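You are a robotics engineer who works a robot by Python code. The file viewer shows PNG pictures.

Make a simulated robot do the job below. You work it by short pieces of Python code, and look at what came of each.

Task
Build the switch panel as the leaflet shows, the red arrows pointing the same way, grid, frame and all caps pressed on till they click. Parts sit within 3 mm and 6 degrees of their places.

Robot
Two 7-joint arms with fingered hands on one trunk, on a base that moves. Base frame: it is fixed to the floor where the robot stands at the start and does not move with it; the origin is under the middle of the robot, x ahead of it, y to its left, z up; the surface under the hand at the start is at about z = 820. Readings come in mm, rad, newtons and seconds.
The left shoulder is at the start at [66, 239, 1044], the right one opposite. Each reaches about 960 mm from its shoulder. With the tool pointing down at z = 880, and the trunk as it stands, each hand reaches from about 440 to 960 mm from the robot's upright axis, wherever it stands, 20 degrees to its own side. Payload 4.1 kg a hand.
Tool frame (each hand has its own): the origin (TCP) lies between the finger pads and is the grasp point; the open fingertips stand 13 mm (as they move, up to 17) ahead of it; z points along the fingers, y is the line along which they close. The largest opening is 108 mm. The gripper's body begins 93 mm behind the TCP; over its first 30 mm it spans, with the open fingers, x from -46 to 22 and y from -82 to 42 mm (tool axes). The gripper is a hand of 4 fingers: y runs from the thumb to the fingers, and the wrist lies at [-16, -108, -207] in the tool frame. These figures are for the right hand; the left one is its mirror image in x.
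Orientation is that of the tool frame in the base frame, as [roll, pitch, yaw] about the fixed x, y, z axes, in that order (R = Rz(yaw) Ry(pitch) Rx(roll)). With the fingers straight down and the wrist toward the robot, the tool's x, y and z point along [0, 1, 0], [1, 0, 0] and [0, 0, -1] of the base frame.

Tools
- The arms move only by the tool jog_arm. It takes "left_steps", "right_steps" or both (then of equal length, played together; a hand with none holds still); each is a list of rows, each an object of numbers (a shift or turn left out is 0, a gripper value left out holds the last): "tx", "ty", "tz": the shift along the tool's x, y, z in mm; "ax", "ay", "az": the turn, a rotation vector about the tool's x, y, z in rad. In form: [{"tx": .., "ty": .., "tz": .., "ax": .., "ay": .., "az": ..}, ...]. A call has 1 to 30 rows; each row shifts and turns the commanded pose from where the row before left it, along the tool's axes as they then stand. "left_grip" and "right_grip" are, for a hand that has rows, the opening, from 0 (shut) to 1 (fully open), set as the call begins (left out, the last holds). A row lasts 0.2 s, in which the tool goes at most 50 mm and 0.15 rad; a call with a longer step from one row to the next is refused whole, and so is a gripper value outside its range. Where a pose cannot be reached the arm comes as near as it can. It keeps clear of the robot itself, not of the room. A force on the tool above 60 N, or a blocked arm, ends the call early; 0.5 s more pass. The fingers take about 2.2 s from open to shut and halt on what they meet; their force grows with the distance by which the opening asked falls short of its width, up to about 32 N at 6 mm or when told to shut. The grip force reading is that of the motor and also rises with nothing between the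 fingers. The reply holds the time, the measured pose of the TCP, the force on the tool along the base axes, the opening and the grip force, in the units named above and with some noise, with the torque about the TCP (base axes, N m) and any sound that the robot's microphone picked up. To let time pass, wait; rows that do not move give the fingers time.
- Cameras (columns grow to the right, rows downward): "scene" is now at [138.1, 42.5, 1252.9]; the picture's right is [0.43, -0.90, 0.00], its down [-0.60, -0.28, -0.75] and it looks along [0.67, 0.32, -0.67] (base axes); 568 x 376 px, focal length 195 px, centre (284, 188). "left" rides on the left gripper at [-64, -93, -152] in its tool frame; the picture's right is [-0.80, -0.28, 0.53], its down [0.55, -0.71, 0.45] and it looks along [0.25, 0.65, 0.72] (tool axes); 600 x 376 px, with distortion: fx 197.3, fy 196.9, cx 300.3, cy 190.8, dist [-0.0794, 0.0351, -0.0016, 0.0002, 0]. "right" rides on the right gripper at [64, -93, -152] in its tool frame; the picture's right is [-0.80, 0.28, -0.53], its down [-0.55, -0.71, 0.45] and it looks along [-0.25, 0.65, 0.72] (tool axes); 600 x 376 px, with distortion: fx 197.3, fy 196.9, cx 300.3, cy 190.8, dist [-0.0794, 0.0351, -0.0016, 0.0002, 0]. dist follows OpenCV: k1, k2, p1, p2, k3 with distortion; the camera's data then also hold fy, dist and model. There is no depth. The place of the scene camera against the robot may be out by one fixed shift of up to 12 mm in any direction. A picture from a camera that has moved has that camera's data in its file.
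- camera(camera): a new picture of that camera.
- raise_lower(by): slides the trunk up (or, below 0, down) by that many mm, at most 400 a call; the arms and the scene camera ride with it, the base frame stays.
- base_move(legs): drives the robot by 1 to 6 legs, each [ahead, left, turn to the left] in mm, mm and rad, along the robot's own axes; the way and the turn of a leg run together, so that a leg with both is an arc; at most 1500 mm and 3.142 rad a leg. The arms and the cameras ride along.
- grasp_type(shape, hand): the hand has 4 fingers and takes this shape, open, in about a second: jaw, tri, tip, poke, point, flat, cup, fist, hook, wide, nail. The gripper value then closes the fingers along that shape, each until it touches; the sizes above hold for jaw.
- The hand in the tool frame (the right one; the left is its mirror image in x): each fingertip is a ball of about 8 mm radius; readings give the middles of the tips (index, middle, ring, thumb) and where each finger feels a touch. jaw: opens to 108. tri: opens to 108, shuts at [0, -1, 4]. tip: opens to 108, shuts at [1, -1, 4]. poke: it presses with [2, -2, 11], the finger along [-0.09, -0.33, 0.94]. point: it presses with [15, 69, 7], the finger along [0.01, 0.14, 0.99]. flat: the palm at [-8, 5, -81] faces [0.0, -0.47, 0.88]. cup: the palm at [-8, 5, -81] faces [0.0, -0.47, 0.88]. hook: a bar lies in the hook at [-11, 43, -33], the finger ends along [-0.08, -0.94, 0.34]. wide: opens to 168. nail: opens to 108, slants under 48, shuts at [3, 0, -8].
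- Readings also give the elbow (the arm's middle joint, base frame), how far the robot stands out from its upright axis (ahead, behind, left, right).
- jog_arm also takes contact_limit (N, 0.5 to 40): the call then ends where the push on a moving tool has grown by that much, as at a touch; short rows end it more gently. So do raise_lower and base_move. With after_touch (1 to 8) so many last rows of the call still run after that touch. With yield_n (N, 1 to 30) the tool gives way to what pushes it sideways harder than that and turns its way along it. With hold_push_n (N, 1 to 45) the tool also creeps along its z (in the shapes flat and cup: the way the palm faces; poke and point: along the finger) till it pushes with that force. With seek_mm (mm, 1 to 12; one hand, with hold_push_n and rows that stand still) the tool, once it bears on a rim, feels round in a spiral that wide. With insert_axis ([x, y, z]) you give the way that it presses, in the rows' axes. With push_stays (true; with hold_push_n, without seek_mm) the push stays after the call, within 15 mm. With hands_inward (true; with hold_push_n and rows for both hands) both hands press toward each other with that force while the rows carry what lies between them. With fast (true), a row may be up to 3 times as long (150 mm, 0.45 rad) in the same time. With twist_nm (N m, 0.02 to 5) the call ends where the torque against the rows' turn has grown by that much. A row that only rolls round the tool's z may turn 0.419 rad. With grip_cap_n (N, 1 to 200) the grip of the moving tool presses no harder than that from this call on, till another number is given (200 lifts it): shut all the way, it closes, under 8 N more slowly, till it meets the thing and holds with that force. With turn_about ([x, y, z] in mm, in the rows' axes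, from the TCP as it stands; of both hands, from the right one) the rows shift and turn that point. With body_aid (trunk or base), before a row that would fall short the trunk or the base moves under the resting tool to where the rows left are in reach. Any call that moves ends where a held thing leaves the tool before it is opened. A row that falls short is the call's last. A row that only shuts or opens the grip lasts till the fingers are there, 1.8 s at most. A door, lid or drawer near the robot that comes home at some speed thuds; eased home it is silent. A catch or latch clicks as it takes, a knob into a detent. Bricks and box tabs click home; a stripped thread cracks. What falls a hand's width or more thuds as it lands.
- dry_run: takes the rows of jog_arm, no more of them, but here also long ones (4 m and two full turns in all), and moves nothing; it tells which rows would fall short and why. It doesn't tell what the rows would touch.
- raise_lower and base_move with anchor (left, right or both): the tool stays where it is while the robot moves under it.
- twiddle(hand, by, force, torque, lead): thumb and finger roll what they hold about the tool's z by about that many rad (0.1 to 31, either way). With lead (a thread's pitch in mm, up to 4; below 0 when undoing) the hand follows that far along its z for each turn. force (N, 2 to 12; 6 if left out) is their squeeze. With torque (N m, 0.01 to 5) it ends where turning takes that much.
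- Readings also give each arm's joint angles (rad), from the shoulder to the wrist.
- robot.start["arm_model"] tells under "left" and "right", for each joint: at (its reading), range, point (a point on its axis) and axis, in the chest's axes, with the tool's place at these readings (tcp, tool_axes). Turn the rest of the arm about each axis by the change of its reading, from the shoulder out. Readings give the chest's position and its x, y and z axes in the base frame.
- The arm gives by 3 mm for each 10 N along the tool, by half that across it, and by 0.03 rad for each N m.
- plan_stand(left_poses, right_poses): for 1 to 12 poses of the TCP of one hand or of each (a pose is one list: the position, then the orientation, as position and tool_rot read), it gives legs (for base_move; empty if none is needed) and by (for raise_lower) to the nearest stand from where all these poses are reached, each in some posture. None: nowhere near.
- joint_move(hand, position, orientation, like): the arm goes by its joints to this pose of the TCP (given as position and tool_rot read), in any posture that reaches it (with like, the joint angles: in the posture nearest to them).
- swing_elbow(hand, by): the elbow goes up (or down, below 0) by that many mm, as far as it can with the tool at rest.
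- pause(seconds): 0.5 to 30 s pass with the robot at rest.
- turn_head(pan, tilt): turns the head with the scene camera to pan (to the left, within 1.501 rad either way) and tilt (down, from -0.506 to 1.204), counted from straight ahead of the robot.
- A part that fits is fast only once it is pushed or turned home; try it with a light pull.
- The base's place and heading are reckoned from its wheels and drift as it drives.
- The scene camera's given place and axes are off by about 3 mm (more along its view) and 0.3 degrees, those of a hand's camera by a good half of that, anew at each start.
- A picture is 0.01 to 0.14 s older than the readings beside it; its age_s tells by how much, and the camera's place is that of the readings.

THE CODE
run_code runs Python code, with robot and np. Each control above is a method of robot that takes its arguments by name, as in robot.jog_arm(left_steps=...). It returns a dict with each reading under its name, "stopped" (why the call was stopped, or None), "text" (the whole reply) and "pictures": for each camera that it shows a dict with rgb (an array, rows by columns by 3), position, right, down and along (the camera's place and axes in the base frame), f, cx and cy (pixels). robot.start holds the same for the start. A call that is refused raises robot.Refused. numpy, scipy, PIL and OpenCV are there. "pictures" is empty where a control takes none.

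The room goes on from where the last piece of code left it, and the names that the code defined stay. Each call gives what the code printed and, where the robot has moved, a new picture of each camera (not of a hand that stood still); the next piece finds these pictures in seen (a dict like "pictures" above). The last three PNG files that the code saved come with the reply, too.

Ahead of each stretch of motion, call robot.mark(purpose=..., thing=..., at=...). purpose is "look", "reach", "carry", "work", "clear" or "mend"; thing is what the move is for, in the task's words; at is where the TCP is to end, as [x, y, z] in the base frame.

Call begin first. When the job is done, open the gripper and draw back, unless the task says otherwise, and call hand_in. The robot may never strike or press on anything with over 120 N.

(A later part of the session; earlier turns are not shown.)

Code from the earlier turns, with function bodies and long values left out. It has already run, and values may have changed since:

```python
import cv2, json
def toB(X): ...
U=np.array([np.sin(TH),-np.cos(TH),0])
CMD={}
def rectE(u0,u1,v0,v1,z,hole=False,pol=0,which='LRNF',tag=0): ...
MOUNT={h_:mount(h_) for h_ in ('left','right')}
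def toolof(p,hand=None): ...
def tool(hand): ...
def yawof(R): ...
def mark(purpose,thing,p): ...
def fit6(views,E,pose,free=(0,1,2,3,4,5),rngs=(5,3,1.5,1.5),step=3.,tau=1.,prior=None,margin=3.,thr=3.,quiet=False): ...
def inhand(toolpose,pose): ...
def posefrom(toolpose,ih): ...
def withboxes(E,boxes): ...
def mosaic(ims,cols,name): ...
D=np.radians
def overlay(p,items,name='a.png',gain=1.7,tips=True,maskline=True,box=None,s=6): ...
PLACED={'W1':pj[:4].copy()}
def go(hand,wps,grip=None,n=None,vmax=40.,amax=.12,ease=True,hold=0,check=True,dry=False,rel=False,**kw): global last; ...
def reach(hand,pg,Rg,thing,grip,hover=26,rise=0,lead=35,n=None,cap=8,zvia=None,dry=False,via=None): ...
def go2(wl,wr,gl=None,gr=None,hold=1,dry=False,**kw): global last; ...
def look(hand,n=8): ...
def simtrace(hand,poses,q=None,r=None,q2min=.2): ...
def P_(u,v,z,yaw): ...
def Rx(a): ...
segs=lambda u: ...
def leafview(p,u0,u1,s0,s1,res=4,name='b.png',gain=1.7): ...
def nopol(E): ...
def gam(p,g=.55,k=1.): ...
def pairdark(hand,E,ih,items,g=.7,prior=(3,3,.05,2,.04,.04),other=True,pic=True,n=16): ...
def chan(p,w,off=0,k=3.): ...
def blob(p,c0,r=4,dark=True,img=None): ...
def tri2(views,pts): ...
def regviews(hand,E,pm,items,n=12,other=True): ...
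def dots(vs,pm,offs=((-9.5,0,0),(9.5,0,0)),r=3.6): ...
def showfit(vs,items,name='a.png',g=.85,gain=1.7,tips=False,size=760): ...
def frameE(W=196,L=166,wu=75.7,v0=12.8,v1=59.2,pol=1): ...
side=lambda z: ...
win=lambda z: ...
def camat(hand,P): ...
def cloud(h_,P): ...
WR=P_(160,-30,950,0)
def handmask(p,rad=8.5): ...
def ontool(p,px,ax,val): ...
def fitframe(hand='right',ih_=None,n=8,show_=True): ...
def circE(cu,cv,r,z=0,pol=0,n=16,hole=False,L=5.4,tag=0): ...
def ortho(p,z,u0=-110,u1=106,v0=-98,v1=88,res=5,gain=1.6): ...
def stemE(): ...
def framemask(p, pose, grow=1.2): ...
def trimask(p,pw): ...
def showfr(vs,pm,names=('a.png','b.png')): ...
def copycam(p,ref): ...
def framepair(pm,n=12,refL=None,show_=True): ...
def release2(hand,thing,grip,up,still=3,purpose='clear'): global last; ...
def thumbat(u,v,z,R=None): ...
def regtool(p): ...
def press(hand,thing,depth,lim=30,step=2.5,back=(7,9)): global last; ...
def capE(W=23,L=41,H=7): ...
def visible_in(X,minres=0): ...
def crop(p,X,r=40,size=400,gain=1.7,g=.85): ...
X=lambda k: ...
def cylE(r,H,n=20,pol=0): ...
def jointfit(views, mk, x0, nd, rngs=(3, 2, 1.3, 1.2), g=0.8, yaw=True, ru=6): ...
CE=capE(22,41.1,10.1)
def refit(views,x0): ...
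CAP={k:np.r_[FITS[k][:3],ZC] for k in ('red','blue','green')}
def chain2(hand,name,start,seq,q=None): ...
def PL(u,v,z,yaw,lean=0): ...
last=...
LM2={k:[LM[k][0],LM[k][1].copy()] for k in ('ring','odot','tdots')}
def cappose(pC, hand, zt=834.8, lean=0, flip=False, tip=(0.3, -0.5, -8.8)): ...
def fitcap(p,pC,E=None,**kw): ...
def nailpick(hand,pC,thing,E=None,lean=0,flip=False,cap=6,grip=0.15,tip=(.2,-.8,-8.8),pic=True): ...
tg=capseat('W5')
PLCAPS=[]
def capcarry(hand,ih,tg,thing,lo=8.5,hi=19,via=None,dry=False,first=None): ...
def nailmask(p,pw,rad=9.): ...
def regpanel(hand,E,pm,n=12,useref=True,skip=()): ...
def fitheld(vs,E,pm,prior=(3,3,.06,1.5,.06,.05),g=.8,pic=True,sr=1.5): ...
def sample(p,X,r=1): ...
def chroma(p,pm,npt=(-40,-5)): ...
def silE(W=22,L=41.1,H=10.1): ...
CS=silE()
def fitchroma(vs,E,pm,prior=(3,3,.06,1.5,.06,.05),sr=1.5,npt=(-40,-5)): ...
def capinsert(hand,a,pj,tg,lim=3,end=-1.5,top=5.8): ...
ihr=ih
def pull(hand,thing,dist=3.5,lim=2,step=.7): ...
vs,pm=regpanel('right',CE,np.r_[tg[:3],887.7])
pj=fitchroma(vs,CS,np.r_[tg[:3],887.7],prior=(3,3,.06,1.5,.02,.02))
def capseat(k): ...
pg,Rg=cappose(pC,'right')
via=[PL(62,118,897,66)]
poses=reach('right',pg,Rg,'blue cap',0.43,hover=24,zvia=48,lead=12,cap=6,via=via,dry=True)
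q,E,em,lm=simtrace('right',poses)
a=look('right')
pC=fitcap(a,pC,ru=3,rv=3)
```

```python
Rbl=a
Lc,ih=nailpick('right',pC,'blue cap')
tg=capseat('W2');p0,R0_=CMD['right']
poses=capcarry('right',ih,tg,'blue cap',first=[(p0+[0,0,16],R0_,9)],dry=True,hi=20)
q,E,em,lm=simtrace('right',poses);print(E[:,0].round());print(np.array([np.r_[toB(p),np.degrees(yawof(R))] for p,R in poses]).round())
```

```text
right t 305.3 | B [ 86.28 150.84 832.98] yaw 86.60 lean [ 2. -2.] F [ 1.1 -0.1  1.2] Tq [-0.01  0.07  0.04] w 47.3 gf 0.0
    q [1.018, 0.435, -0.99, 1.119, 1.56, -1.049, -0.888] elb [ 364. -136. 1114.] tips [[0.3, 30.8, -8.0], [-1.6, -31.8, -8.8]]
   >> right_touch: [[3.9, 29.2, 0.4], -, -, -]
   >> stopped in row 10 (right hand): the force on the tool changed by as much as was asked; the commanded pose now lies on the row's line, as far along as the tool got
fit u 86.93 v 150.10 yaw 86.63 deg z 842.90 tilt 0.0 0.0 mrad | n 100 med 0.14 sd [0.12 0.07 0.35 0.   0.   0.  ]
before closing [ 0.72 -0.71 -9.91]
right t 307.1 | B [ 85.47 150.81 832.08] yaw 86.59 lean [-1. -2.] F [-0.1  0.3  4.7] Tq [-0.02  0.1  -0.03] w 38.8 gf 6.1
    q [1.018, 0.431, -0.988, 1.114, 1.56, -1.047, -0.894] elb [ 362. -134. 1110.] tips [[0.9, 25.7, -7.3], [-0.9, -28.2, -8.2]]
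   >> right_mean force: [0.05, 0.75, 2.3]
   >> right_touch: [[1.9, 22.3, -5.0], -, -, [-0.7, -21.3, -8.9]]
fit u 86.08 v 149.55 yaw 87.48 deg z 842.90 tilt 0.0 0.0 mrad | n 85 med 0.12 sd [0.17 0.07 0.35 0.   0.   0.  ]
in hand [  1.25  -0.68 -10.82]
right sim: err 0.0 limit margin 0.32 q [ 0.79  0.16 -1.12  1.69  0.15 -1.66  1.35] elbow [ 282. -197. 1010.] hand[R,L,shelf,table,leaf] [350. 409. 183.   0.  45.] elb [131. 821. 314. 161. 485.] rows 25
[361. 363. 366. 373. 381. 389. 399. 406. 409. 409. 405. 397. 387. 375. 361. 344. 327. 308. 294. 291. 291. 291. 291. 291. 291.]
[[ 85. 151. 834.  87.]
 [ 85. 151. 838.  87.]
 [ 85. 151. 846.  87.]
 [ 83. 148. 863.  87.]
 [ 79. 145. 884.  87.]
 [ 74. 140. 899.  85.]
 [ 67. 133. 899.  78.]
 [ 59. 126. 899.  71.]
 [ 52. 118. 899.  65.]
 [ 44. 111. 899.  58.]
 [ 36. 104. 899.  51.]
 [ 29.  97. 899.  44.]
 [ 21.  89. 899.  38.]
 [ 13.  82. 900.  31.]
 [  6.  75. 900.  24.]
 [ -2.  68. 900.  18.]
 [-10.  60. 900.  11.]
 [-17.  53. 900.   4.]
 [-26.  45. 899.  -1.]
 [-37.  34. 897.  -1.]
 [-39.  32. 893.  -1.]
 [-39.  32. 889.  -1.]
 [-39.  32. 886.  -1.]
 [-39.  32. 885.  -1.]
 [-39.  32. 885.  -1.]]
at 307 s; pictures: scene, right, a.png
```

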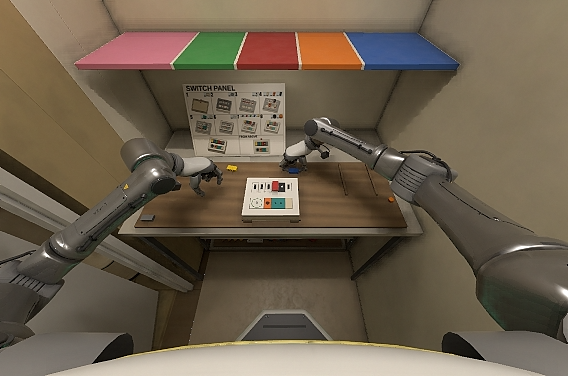

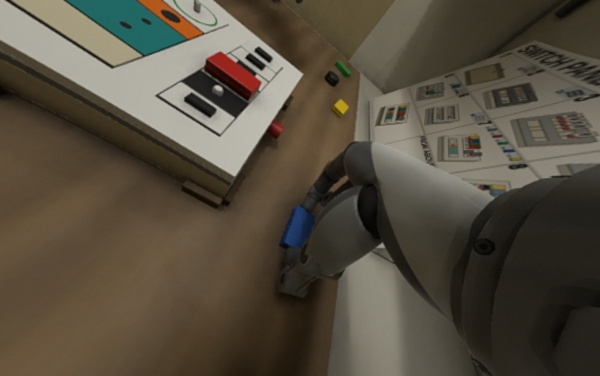

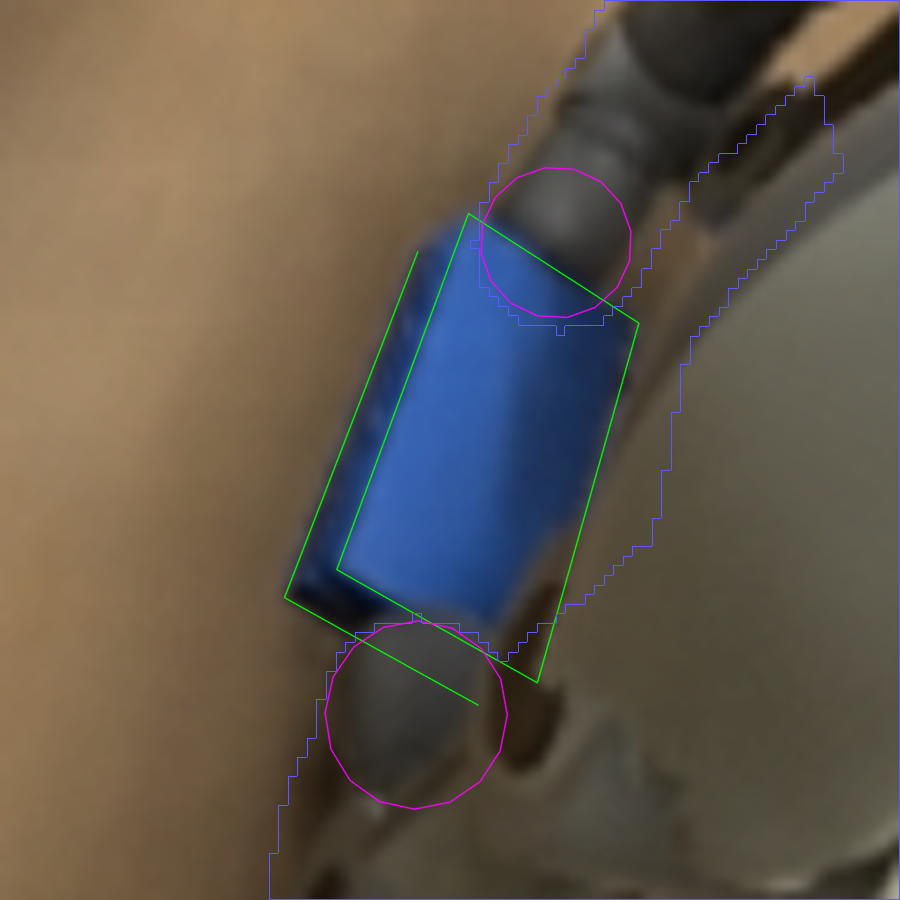

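```python
def fixz(hand,ih,z):
    c_=MOUNT[hand][0];return (c_+(ih[0]-c_)*(z-c_[2])/(ih[0][2]-c_[2]),ih[1])
ih=ihr=fixz('right',ih,-10.0)
r=capcarry('right',ih,tg,'blue cap',first=[(p0+[0,0,16],R0_,9)],hi=20,lo=7.5)
LM2.pop('W5',None);SEAT={k:capseat(k) for k in LM2 if k[0]=='W'}
vs,pm=regpanel('right',CE,lambda a:posefrom(toolof(a),ih));pm=posefrom(regtool(vs[0]),ihr);print('pred',pm,np.degrees(pm[2]))
pj=fitchroma(vs,CS,pm);print(tg)
```

```text
right sim: err 0.0 limit margin 0.32 q [ 0.79  0.16 -1.12  1.69  0.15 -1.66  1.35] elbow [ 282. -197. 1011.] hand[R,L,shelf,table,leaf] [350. 409. 182.   0.  45.] elb [130. 821. 314. 161. 485.] rows 25
right t 312.2 | B [-39.71  32.58 883.88] yaw -1.11 lean [-1. -2.] F [ 0.7 -0.1 -0.6] Tq [ 0.01 -0.    0.01] w 38.5 gf 5.8
    q [0.763, 0.145, -1.091, 1.691, 0.115, -1.667, 1.319] elb [ 280. -204. 1005.] tips [[0.9, 25.7, -7.3], [-0.9, -28.2, -8.2]]
   >> right_touch: [[0.4, 21.1, -7.5], -, -, [-1.4, -21.1, -9.0]]
    meas-cmd [-0.31  0.96 -1.32] [ 3. -1.  2.]
reg right [-0.63  0.74 -2.16] [-2.99  0.82  1.39] n 295 med 0.13
reg left [ 0.76  1.14 -1.07] [1.01 2.74 1.42] n 389 med 0.11
pred [-40.92  29.96  -0.01 894.66   0.    -0.  ] -0.39687441474675483
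fit u -43.73 v 28.76 yaw 1.05 deg z 897.52 tilt 53.1 15.6 mrad | n 184 med 0.29 sd [ 0.19  0.28  0.58  0.31 11.62 14.51]
[-40.27  31.48  -0.   887.7 ]
at 312 s; pictures: scene, right, a.png
```

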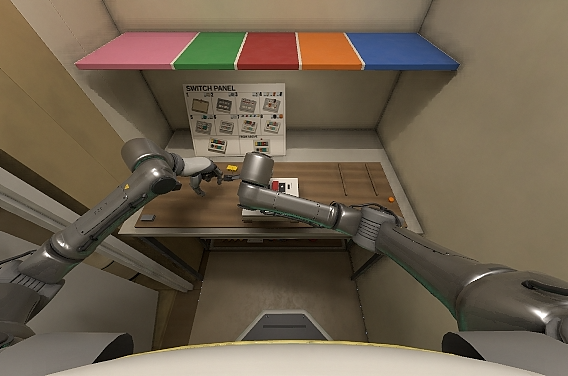

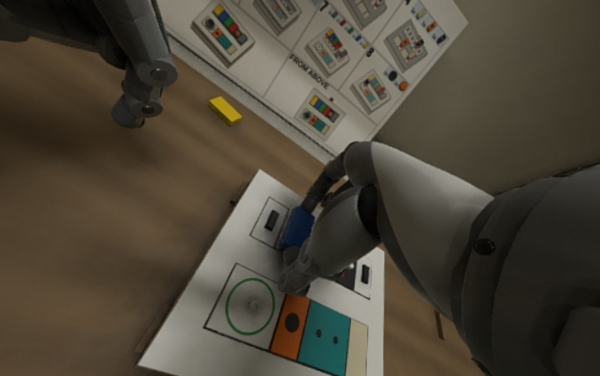

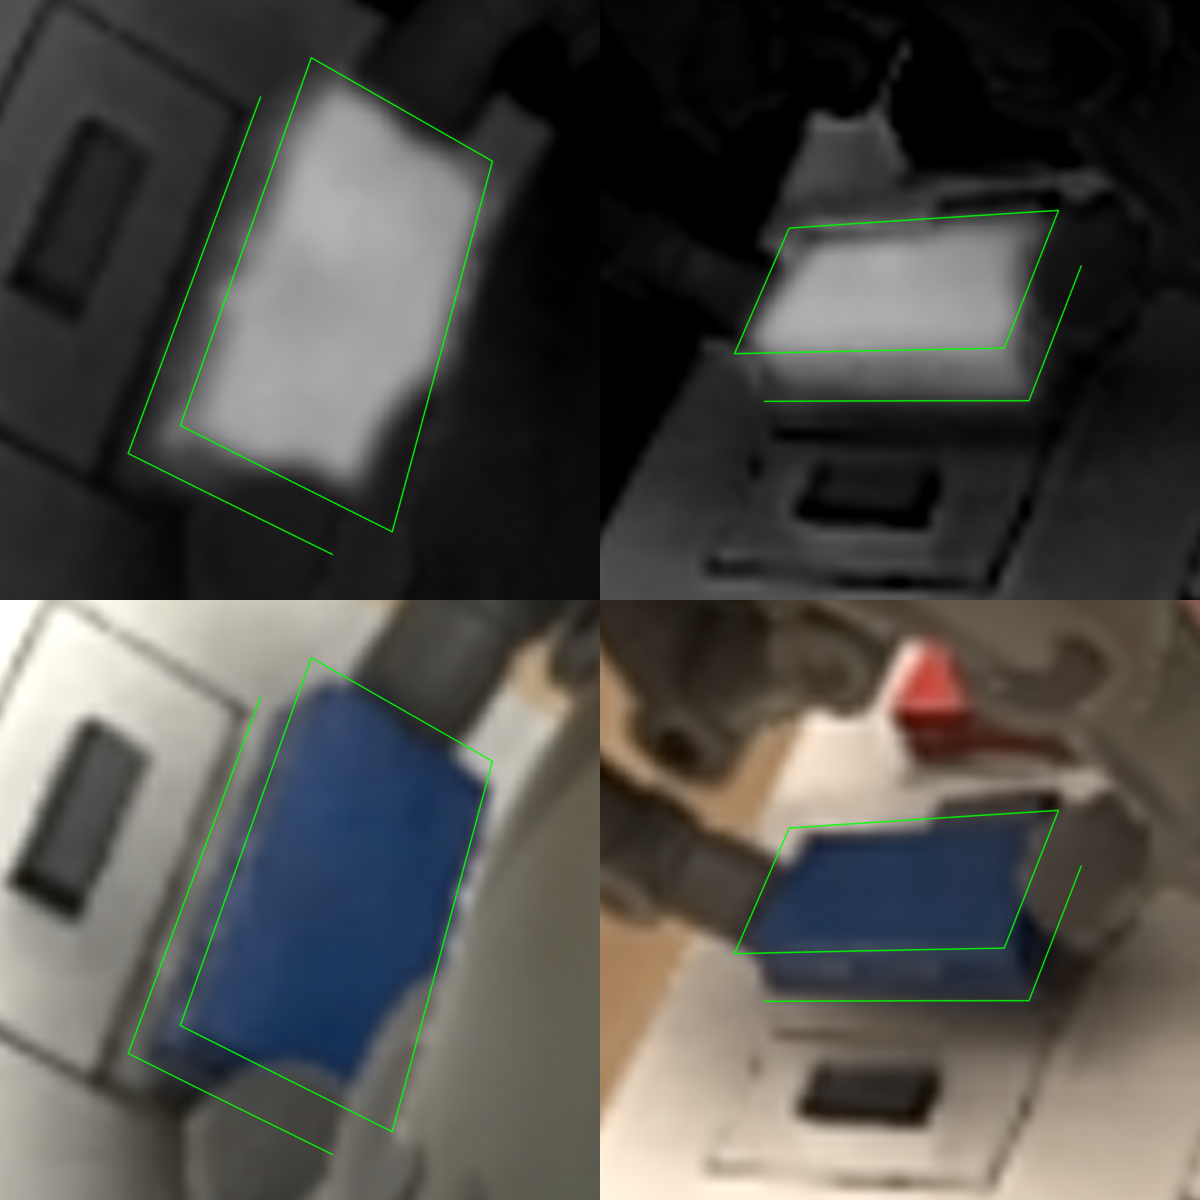

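```python
pj=fitchroma(vs,CS,pm,npt=(-88,45),sr=0,prior=(2,2,.04,1.,.04,.04))
```

```text
fit u -41.45 v 29.21 yaw -0.86 deg z 894.84 tilt 35.6 -43.7 mrad | n 167 med 0.30 sd [ 0.21  0.28  0.54  0.31 12.   13.58]
at 312 s; pictures: a.png
```

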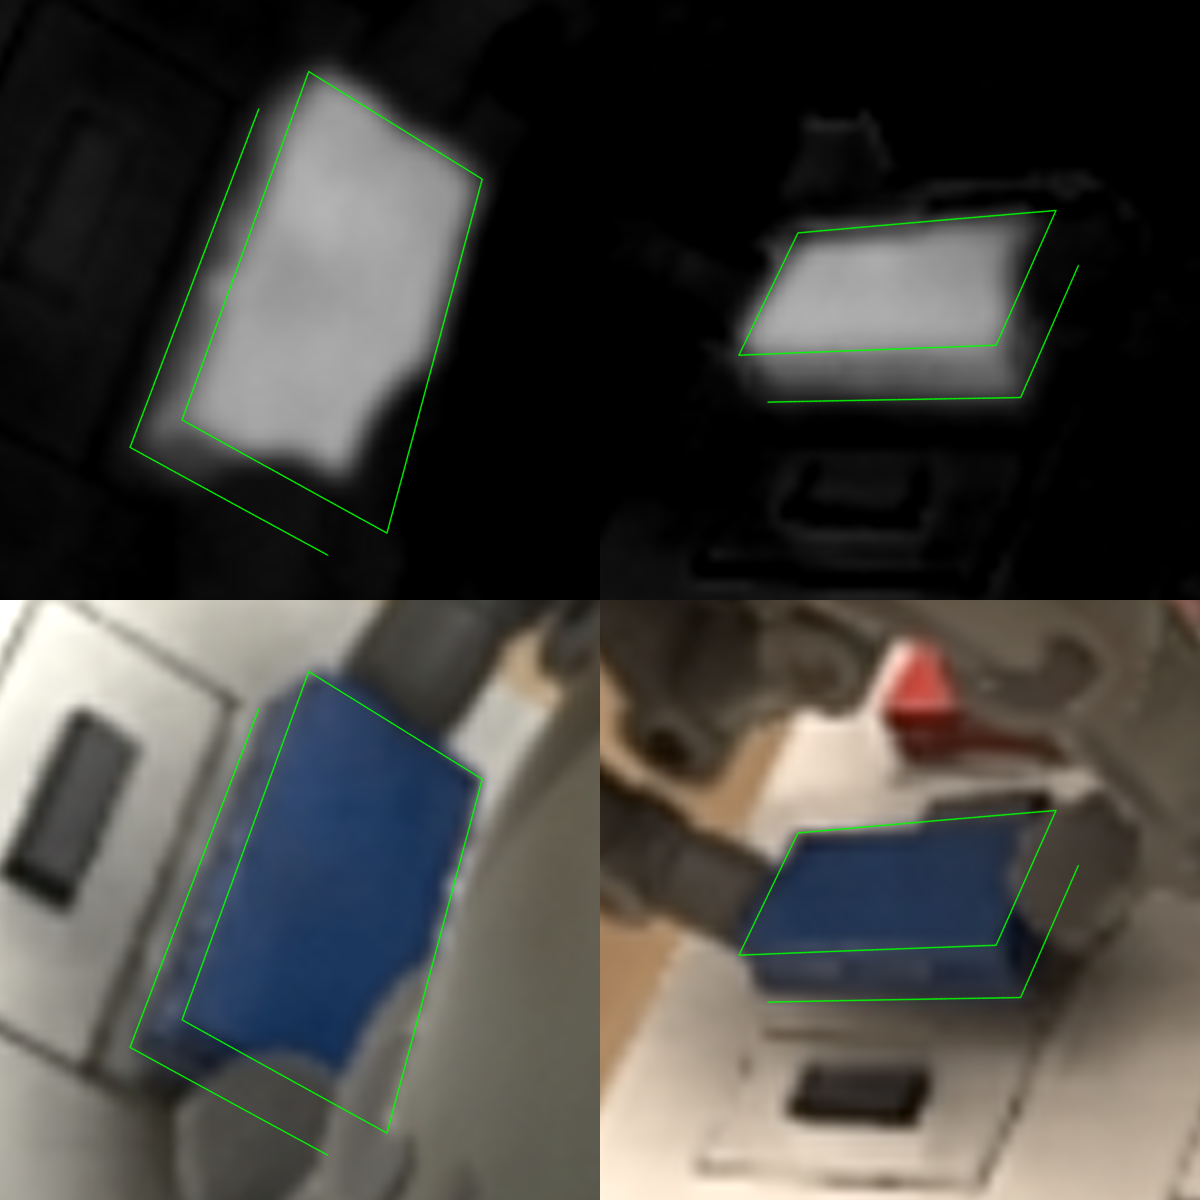

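```python
def darkE(W=22,L=41.1,H=10.1):
    return withboxes(rectE(-W/2,W/2,-L/2,L/2,0,pol=-1,tag=1)+rectE(-W/2,W/2,-L/2,L/2,-H,pol=-1,tag=2),[(-W/2,W/2,-L/2,L/2,-H,0)])
CD=darkE()
def fitdark(vs,E,pm,Eshow=None,prior=(2,2,.04,1.,.03,.03),g=.8,rngs=(1.6,1.2,1.1)):
    gs=[gam(p,g) for p in vs]
    pj=fit6(gs,E,pm,rngs=rngs,step=1.2,margin=1.5,tau=0,prior=prior,thr=3)
    ims=[overlay(p,[(Eshow or CE,pj)],None,gain=g_,tips=False,maskline=False) for p,g_ in zip(gs,(1.6,1.4))]
    mosaic([cv2.resize(i[130:770,130:770],(760,760),interpolation=cv2.INTER_CUBIC) for i in ims],2,'a.png');return pj
pj=fitdark(vs,CD,pm);print(pm)
```

```text
fit u -40.69 v 29.83 yaw -0.06 deg z 893.53 tilt 1.1 11.0 mrad | n 126 med 0.12 sd [ 0.18  0.35  0.48  0.31 10.53 12.65]
[-40.92  29.96  -0.01 894.66   0.    -0.  ]
at 312 s; pictures: a.png
```

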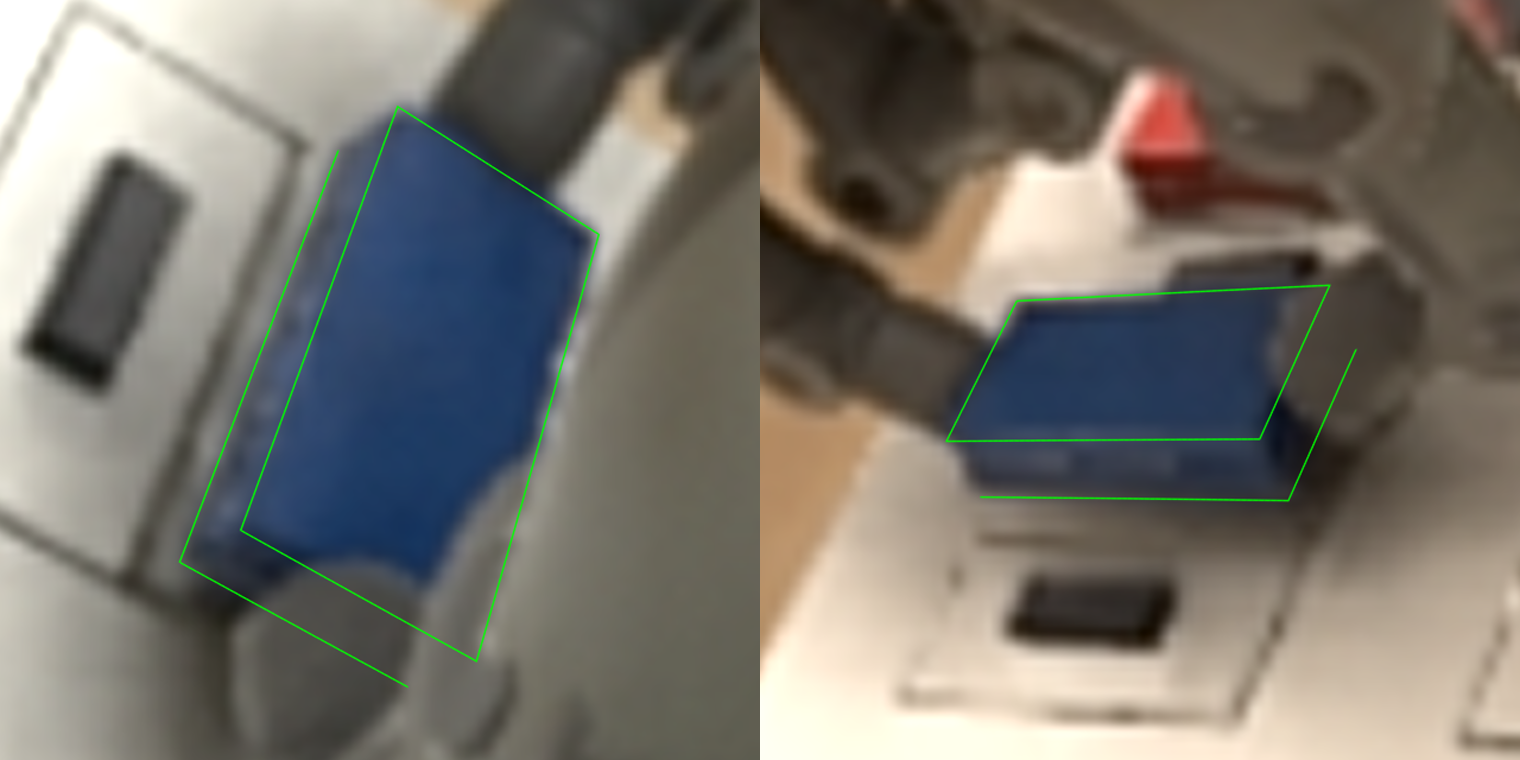

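```python
pj_=np.array([-40.78,29.9,D(-.2),893.8,0,.004])
ih=capinsert('right',vs[0],pj_,tg,lim=5,end=-3.5,top=5.2)
vs,pm=regpanel('right',CE,lambda a:posefrom(toolof(a),ih));pm=posefrom(regtool(vs[0]),ihr);print('pred',pm)
pj=fitdark(vs,CD,pm);print(tg)
```

```text
right t 314.2 | B [-38.5   35.02 877.42] yaw -1.21 lean [1. 1.] F [ 0.5 -0.9  3.5] Tq [ 0.03  0.05 -0.03] w 38.4 gf 5.9
    q [0.766, 0.152, -1.108, 1.672, 0.12, -1.641, 1.335] elb [ 284. -204. 1007.] tips [[0.9, 25.7, -7.3], [-0.9, -28.2, -8.2]]
   >> right_touch: [[1.2, 19.9, -8.4], -, -, [-0.6, -22.2, -8.3]]
   >> heard: snap
    meas-cmd [0.56 1.37 2.49] [-5. -2.  4.]
reg right [-1.9   1.06 -1.38] [-2.8  -0.56  1.36] n 285 med 0.14
reg left [ 1.    0.89 -1.29] [0.98 3.03 1.34] n 389 med 0.12
pred [-40.59  32.27  -0.01 886.69   0.    -0.  ]
fit u -40.58 v 32.53 yaw -1.42 deg z 885.83 tilt 47.2 8.7 mrad | n 116 med 0.29 sd [ 0.35  0.41  0.6   0.53 14.32 13.82]
[-40.27  31.48  -0.   887.7 ]
at 314 s; pictures: scene, right, a.png
```

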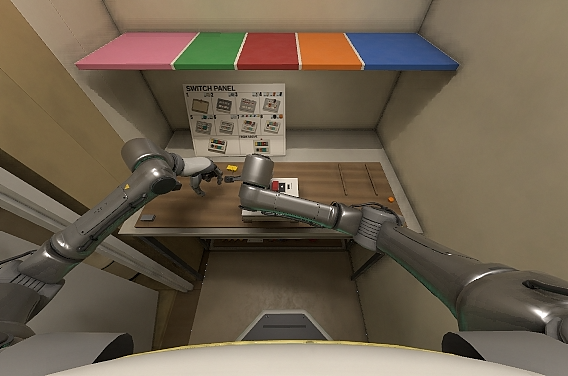

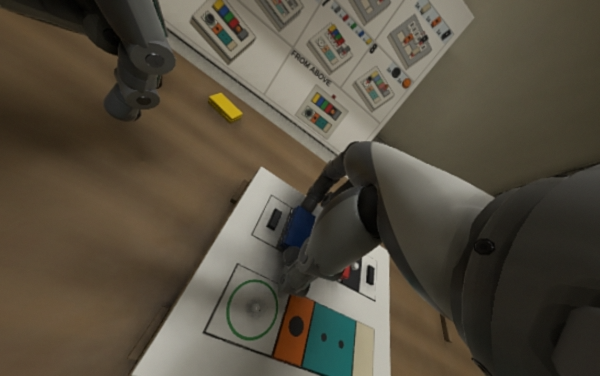

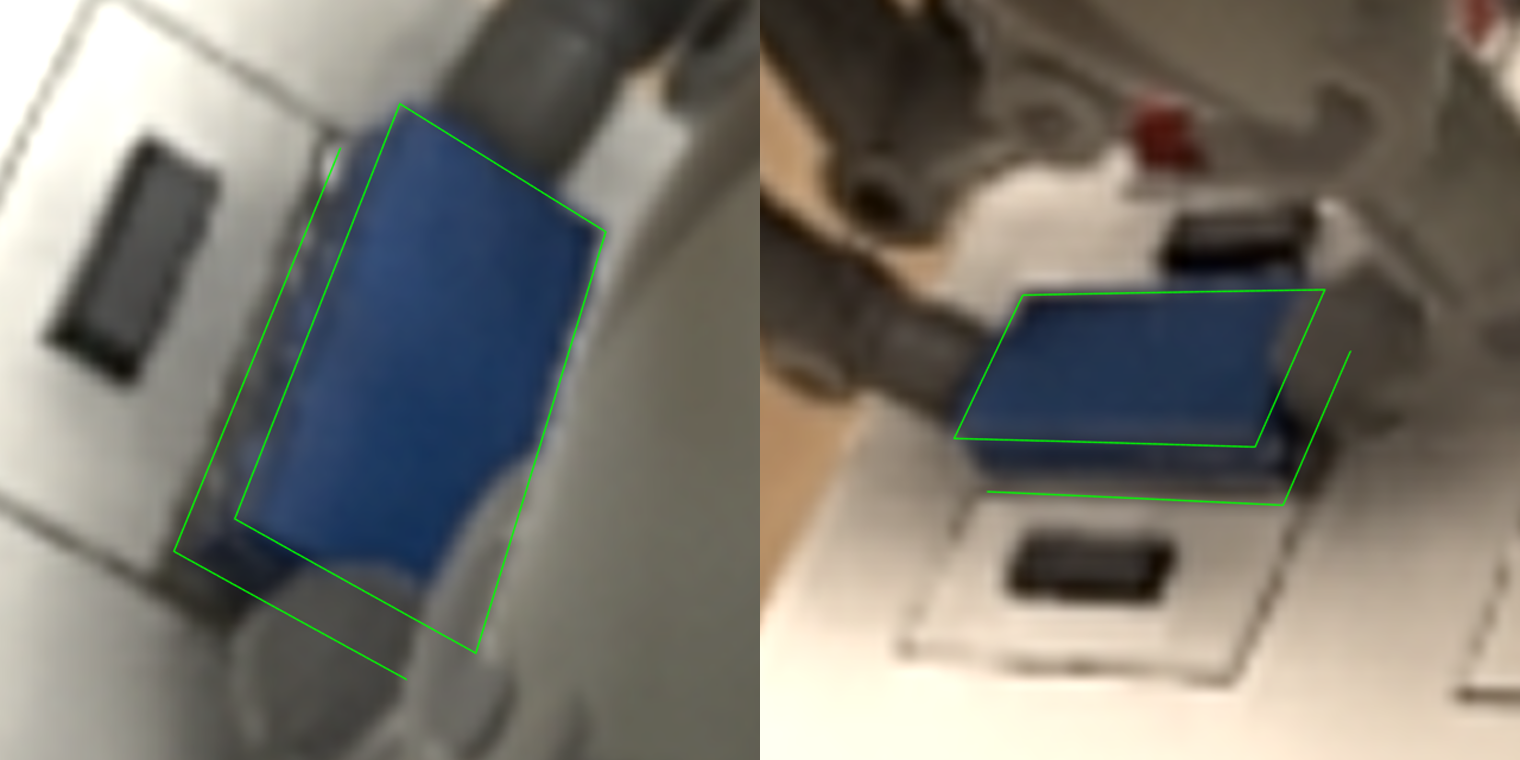

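```python
import inspect
print(last['text'])
print({k:np.round(v,2) for k,v in SEAT.items()})
print({k:np.round(v,3) for k,v in CAP.items()})
print(LM2.keys(),len(PLCAPS),[np.round(p[1],2) for p in PLCAPS])
print(tg,ih,toB(CMD['right'][0]))
```

```text
time_s: 314.2
left_position: [434.8, 470.2, 924.3]
left_tool_rot: [-3.14, -0.001, 1.207]
left_wrist_force: [-0.3, 0.3, 0.3]
left_ft_torque: [0.0, 0.0, 0.02]
left_gripper_width: 52.5
left_gripper_force: 0.0
left_shape: tip
left_fingertips: [[0.5, 33.9, 3.9], [8.9, -3.8, -50.3], [27.3, -7.6, -60.2], [3.6, -34.3, 3.7]]
left_joint angles: [0.3, 0.869, -0.428, 2.199, 0.869, -1.258, 0.18]
left_elbow: [21.5, 608.6, 1038.4]
right_position: [527.2, 326.7, 877.4]
right_tool_rot: [3.141, 0.001, 1.878]
right_wrist_force: [-0.7, -0.8, 3.5]
right_ft_torque: [0.06, -0.01, -0.03]
right_gripper_width: 38.4
right_gripper_force: 5.9
right_shape: nail
right_fingertips: [[0.9, 25.7, -7.3], [-8.9, -2.2, -63.2], [-26.6, -4.0, -70.3], [-0.9, -28.2, -8.2]]
right_touch: [[1.2, 19.9, -8.4], -, -, [-0.6, -22.2, -8.3]]
right_joint angles: [0.766, 0.152, -1.108, 1.672, 0.12, -1.641, 1.335]
right_elbow: [405.9, -56.6, 1006.7]
right joints allow a turn about the tool's z of: [0.698, -3.142]
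trunk travel left (down, up): [-779.0, 161.0]
robot x, y, heading: [-4.4, 55.5, 0.325]
stands out: [658.0, 289.0, 601.0, 315.0]
chest position: [-3.4, 58.7, 1272.1]
chest axes: [[0.9476, 0.3196, -0.003], [-0.3196, 0.9476, -0.0014], [0.0024, 0.0023, 1.0]]
head pan, tilt: [0.002, 0.901]
heard: snap
{'W1': array([-65.28,  30.77,  -0.  , 887.7 ]), 'W2': array([-40.27,  31.48,  -0.  , 887.7 ]), 'W4': array([-14.79,  31.42,   0.  , 887.7 ]), 'W3': array([ 60.05,  30.9 ,  -0.01, 887.7 ])}
{'red': array([211.87,  66.71,  -0.14, 842.9 ]), 'blue': array([ 86.43, 150.58,   1.51, 842.9 ]), 'green': array([-370.33,  151.5 ,   -0.43,  842.9 ]), 'yellow': array([-179.43,  165.82,    1.34,  842.9 ]), 'grey': array([-442.12,  -76.22,    1.56,  842.9 ])}
dict_keys(['ring', 'odot', 'tdots', 'W1', 'W2', 'W4', 'W3']) 1 [array([ 10.51,  31.07,  -0.  , 887.84])]
[-40.27  31.48  -0.   887.7 ] (array([ 1.02, -2.72, -9.91]), array([[-1.  ,  0.02,  0.  ],
       [ 0.02,  1.  , -0.01],
       [-0.  , -0.01, -1.  ]])) [-38.77  34.34 876.18]
at 314 s; pictures: none, as the robot has not moved
```

```python
p,R=tool('right');CMD['right']=(np.r_[p[:2],CMD['right'][0][2]],CMD['right'][1])
r=pull('right','blue cap',dist=4.2,lim=5)
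print(r['stopped'])
```

```text
right t 315.8 | B [-40.19  33.91 878.85] yaw -1.14 lean [-1. -3.] F [ 0.1 -0.4 -0.7] Tq [ 0.04 -0.   -0.04] w 38.1 gf 6.4
    q [0.766, 0.152, -1.105, 1.676, 0.124, -1.646, 1.333] elb [ 284. -204. 1007.] tips [[0.9, 25.7, -7.3], [-0.9, -28.2, -8.2]]
   >> right_touch: [[1.0, 18.9, -7.6], -, -, [-1.0, -22.1, -9.4]]
    meas-cmd [-1.69 -1.12 -1.53] [1. 0. 2.]
None
at 316 s; pictures: scene
```

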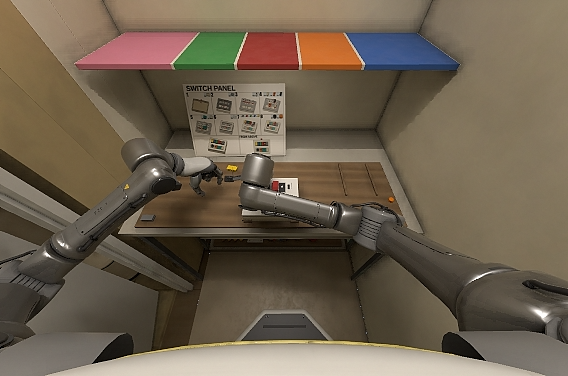

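```python
r=pull('right','blue cap',dist=1.6,lim=1.8)
print(r['stopped'])
```

```text
right t 317.3 | B [-40.61  33.67 879.27] yaw -1.14 lean [-1. -3.] F [ 0.2 -0.6 -1.3] Tq [ 0.02  0.03 -0.01] w 38.2 gf 6.1
    q [0.766, 0.152, -1.105, 1.676, 0.122, -1.648, 1.333] elb [ 284. -204. 1007.] tips [[0.9, 25.7, -7.3], [-0.9, -28.2, -8.2]]
   >> right_touch: [[1.6, 20.1, -8.3], -, -, [-1.0, -22.5, -9.2]]
   >> stopped in row 3 (right hand): the force on the tool changed by as much as was asked; the commanded pose now lies on the row's line, as far along as the tool got
stopped in row 3 (right hand): the force on the tool changed by as much as was asked; the commanded pose now lies on the row's line, as far along as the tool got
at 317 s; pictures: scene
```

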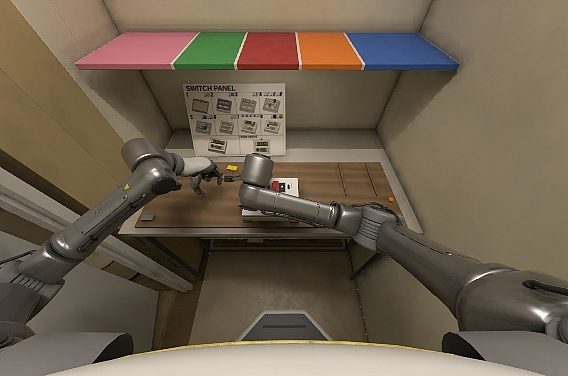

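```python
r=release2('right','blue cap',0.44,22,still=2)
print(r['stopped'])
LM2.pop('W2',None)
pm0=np.r_[SEAT['W2'],0,0]
vs,pm=regpanel('right',CE,pm0)
pjb=fitdark(vs,CD,pm0);print(pjb)
```

```text
right t 319.4 | B [-39.69  36.06 900.34] yaw -1.12 lean [ 1. -0.] F [-1.   0.5 -0.3] Tq [0.02 0.   0.02] w 48.2 gf 0.1
    q [0.789, 0.148, -1.075, 1.707, 0.141, -1.693, 1.316] elb [ 279. -197. 1012.] tips [[1.0, 31.1, -8.1], [-2.5, -31.6, -9.1]]
None
reg right [-0.41  0.8  -1.35] [-2.24 -0.58  1.73] n 307 med 0.12
reg left [ 0.83  1.07 -1.18] [0.82 2.66 1.5 ] n 415 med 0.12
fit u -40.19 v 31.49 yaw 0.28 deg z 887.72 tilt -54.7 -0.7 mrad | n 153 med 0.11 sd [ 0.18  0.24  0.47  0.32 11.14  8.68]
[-40.19  31.49   0.   887.72  -0.05  -0.  ]
at 319 s; pictures: scene, right, a.png
```

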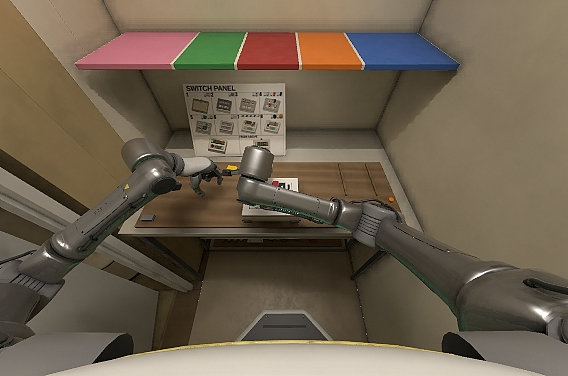

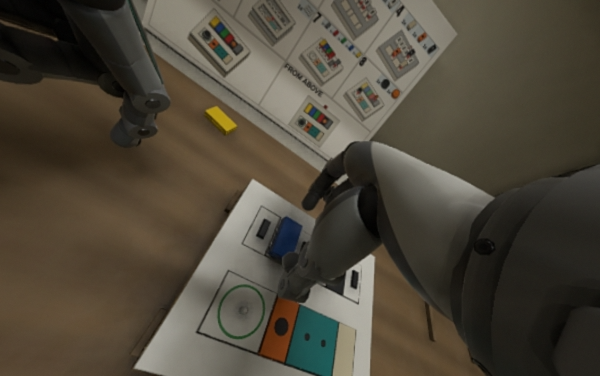

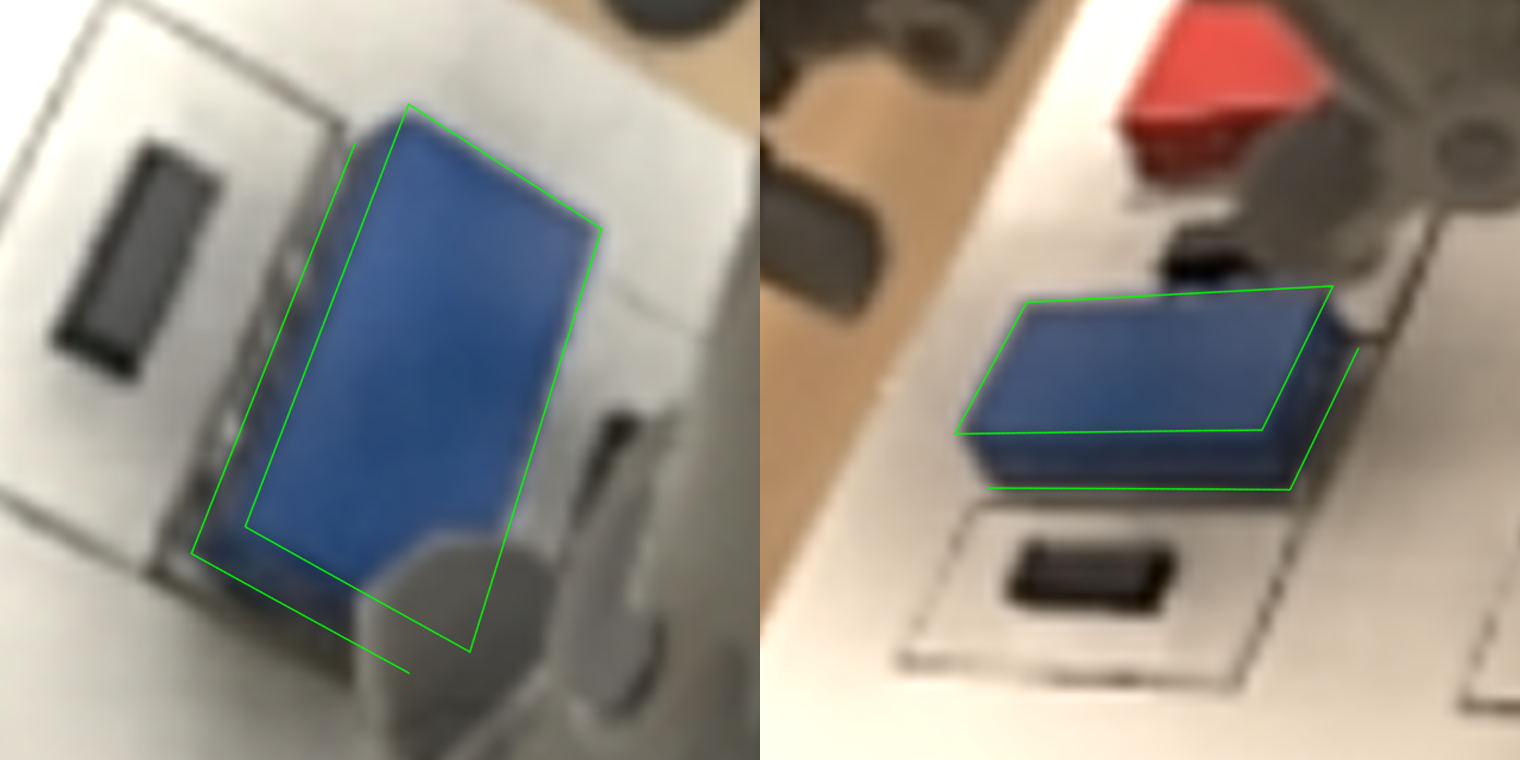

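```python
PLCAPS.append((CE,np.r_[pjb[:4]]))
pC=np.array(CAP['yellow'],float)
a=look('left');pC=fitcap(a,pC,ru=3,rv=3);print(pC,np.degrees(pC[2]))
pg,Rg=cappose(pC,'left',flip=True)
p0,R0_=CMD['left'];d=pg-p0;d[2]=0;d/=np.linalg.norm(d)
wl=[(pg+[0,0,52]-20*d,Rg),(pg+[0,0,36],Rg,22),(pg+[0,0,24],Rg,8)]
pr,Rr=CMD['right']
wr=[(pr+[0,0,14]+8*U,Rr,16),WR]
go2(wl,wr,dry=True)
print(toB(WR[0]),np.degrees(yawof(WR[1])))
ihx=(np.array([0,-1,-10.]),np.diag([1.,-1,-1]))
print(np.round(inhand((pg,Rg),pC)[1],2))
overlay(a,[(CE,pC)]);
```

```text
fit u -178.35 v 173.82 yaw 78.30 deg z 842.90 tilt 0.0 0.0 mrad | n 19 med 0.24 sd [0.68 0.71 3.41 0.   0.   0.  ]
[-178.35  173.82    1.37  842.9 ] 78.29639360778954
left sim: err 0.0 limit margin 0.34 q [ 1.05  0.5  -0.68  0.73  1.6  -1.5  -1.54] elbow [-291. -126. 1138.] hand[R,L,shelf,table,leaf] [631. 235. 170.   0.  30.] elb [831. 120. 309. 245. 491.] rows 15
right sim: err 0.0 limit margin 0.18 q [ 0.55  0.58 -0.89  2.31  0.23 -1.82  1.18] elbow [ 455. -263. 1004.] hand[R,L,shelf,table,leaf] [329. 409. 194.  26. 161.] elb [ 85. 818. 416. 160. 487.] rows 15
hands apart 66
[160. -30. 950.] 0.0
[[ 1.  0.  0.]
 [ 0. -1.  0.]
 [ 0.  0. -1.]]
at 319 s; pictures: a.png
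```

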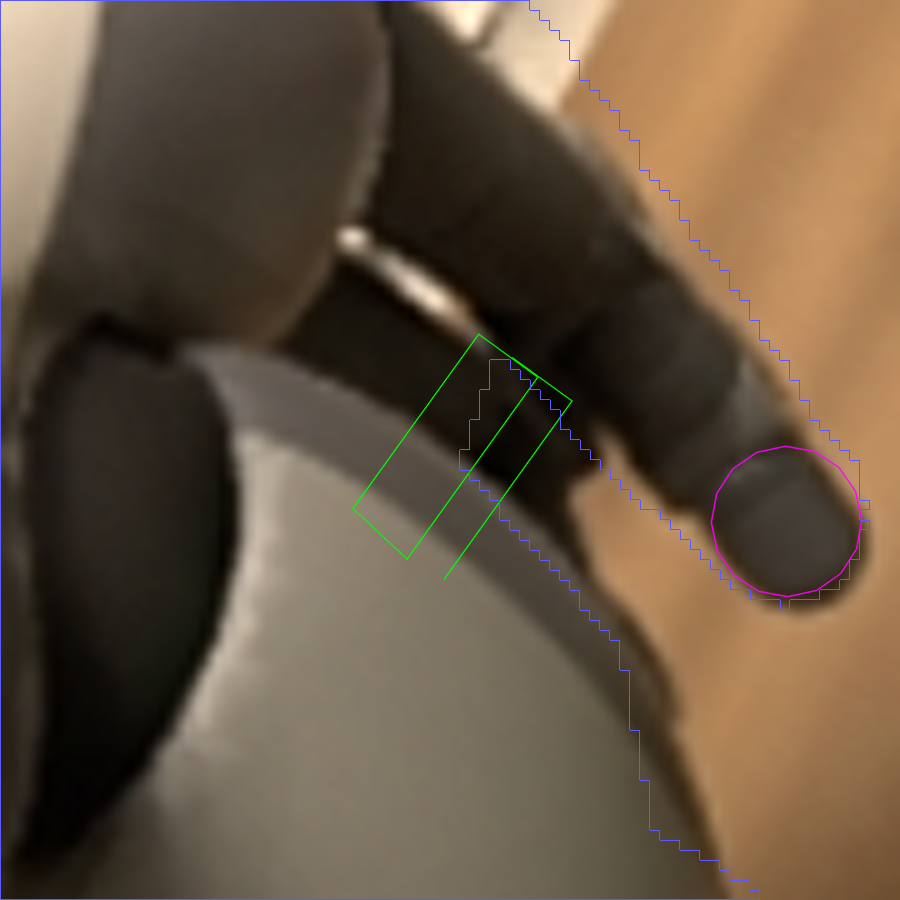

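```python
pC=fitcap(vs[0],np.array(CAP['yellow'],float),ru=3,rv=3);print(pC,np.degrees(pC[2]))
overlay(vs[0],[(CE,pC)]);
pr,Rr=CMD['right']
for W_ in [P_(160,-30,950,0),P_(150,-10,950,0),P_(150,0,950,-8),P_(150,-30,950,-10),P_(140,0,945,0)]:
    chain2('right','%s %.0f'%(toB(W_[0]).round(),np.degrees(yawof(W_[1]))),CMD['right'],[[(pr+[0,0,14]+8*U,Rr,16),W_]])
```

```text
fit u -180.75 v 164.47 yaw 76.17 deg z 842.90 tilt 0.0 0.0 mrad | n 113 med 0.12 sd [0.17 0.12 0.57 0.   0.   0.  ]
[-180.75  164.47    1.33  842.9 ] 76.16620624127489
== right [160. -30. 950.] 0
   to [160. -30. 950.] elb end [ 475. -247. 1032.] elb clear [ 65. 832. 394.] hand [329. 411. 194. 163.] err 0.0 lim 0.19 [ 0.62  0.66 -0.97  2.32  0.29 -1.78  1.29]
== right [150. -10. 950.] 0
   to [150. -10. 950.] elb end [ 463. -235. 1034.] elb clear [ 77. 832. 395.] hand [339. 412. 192. 164.] err 0.0 lim 0.24 [ 0.65  0.63 -0.96  2.25  0.3  -1.76  1.28]
== right [150.  -0. 950.] -8
   to [150.  -0. 950.] elb end [ 444. -229. 1027.] elb clear [ 96. 832. 395.] hand [329. 412. 186. 164.] err 0.0 lim 0.16 [ 0.66  0.57 -0.95  2.2   0.26 -1.85  1.36]
== right [150. -30. 950.] -10
   to [150. -30. 950.] elb end [ 441. -239. 1015.] elb clear [ 99. 832. 395.] hand [326. 412. 194. 164.] err 0.0 lim 0.08 [ 0.63  0.56 -0.98  2.28  0.22 -1.93  1.41]
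== right [140.   0. 945.] 0
   to [140.   0. 945.] elb end [ 454. -228. 1034.] elb clear [ 86. 832. 395.] hand [349. 412. 191. 164.] err 0.0 lim 0.25 [ 0.67  0.6  -0.98  2.21  0.3  -1.74  1.28]
at 319 s; pictures: a.png
```

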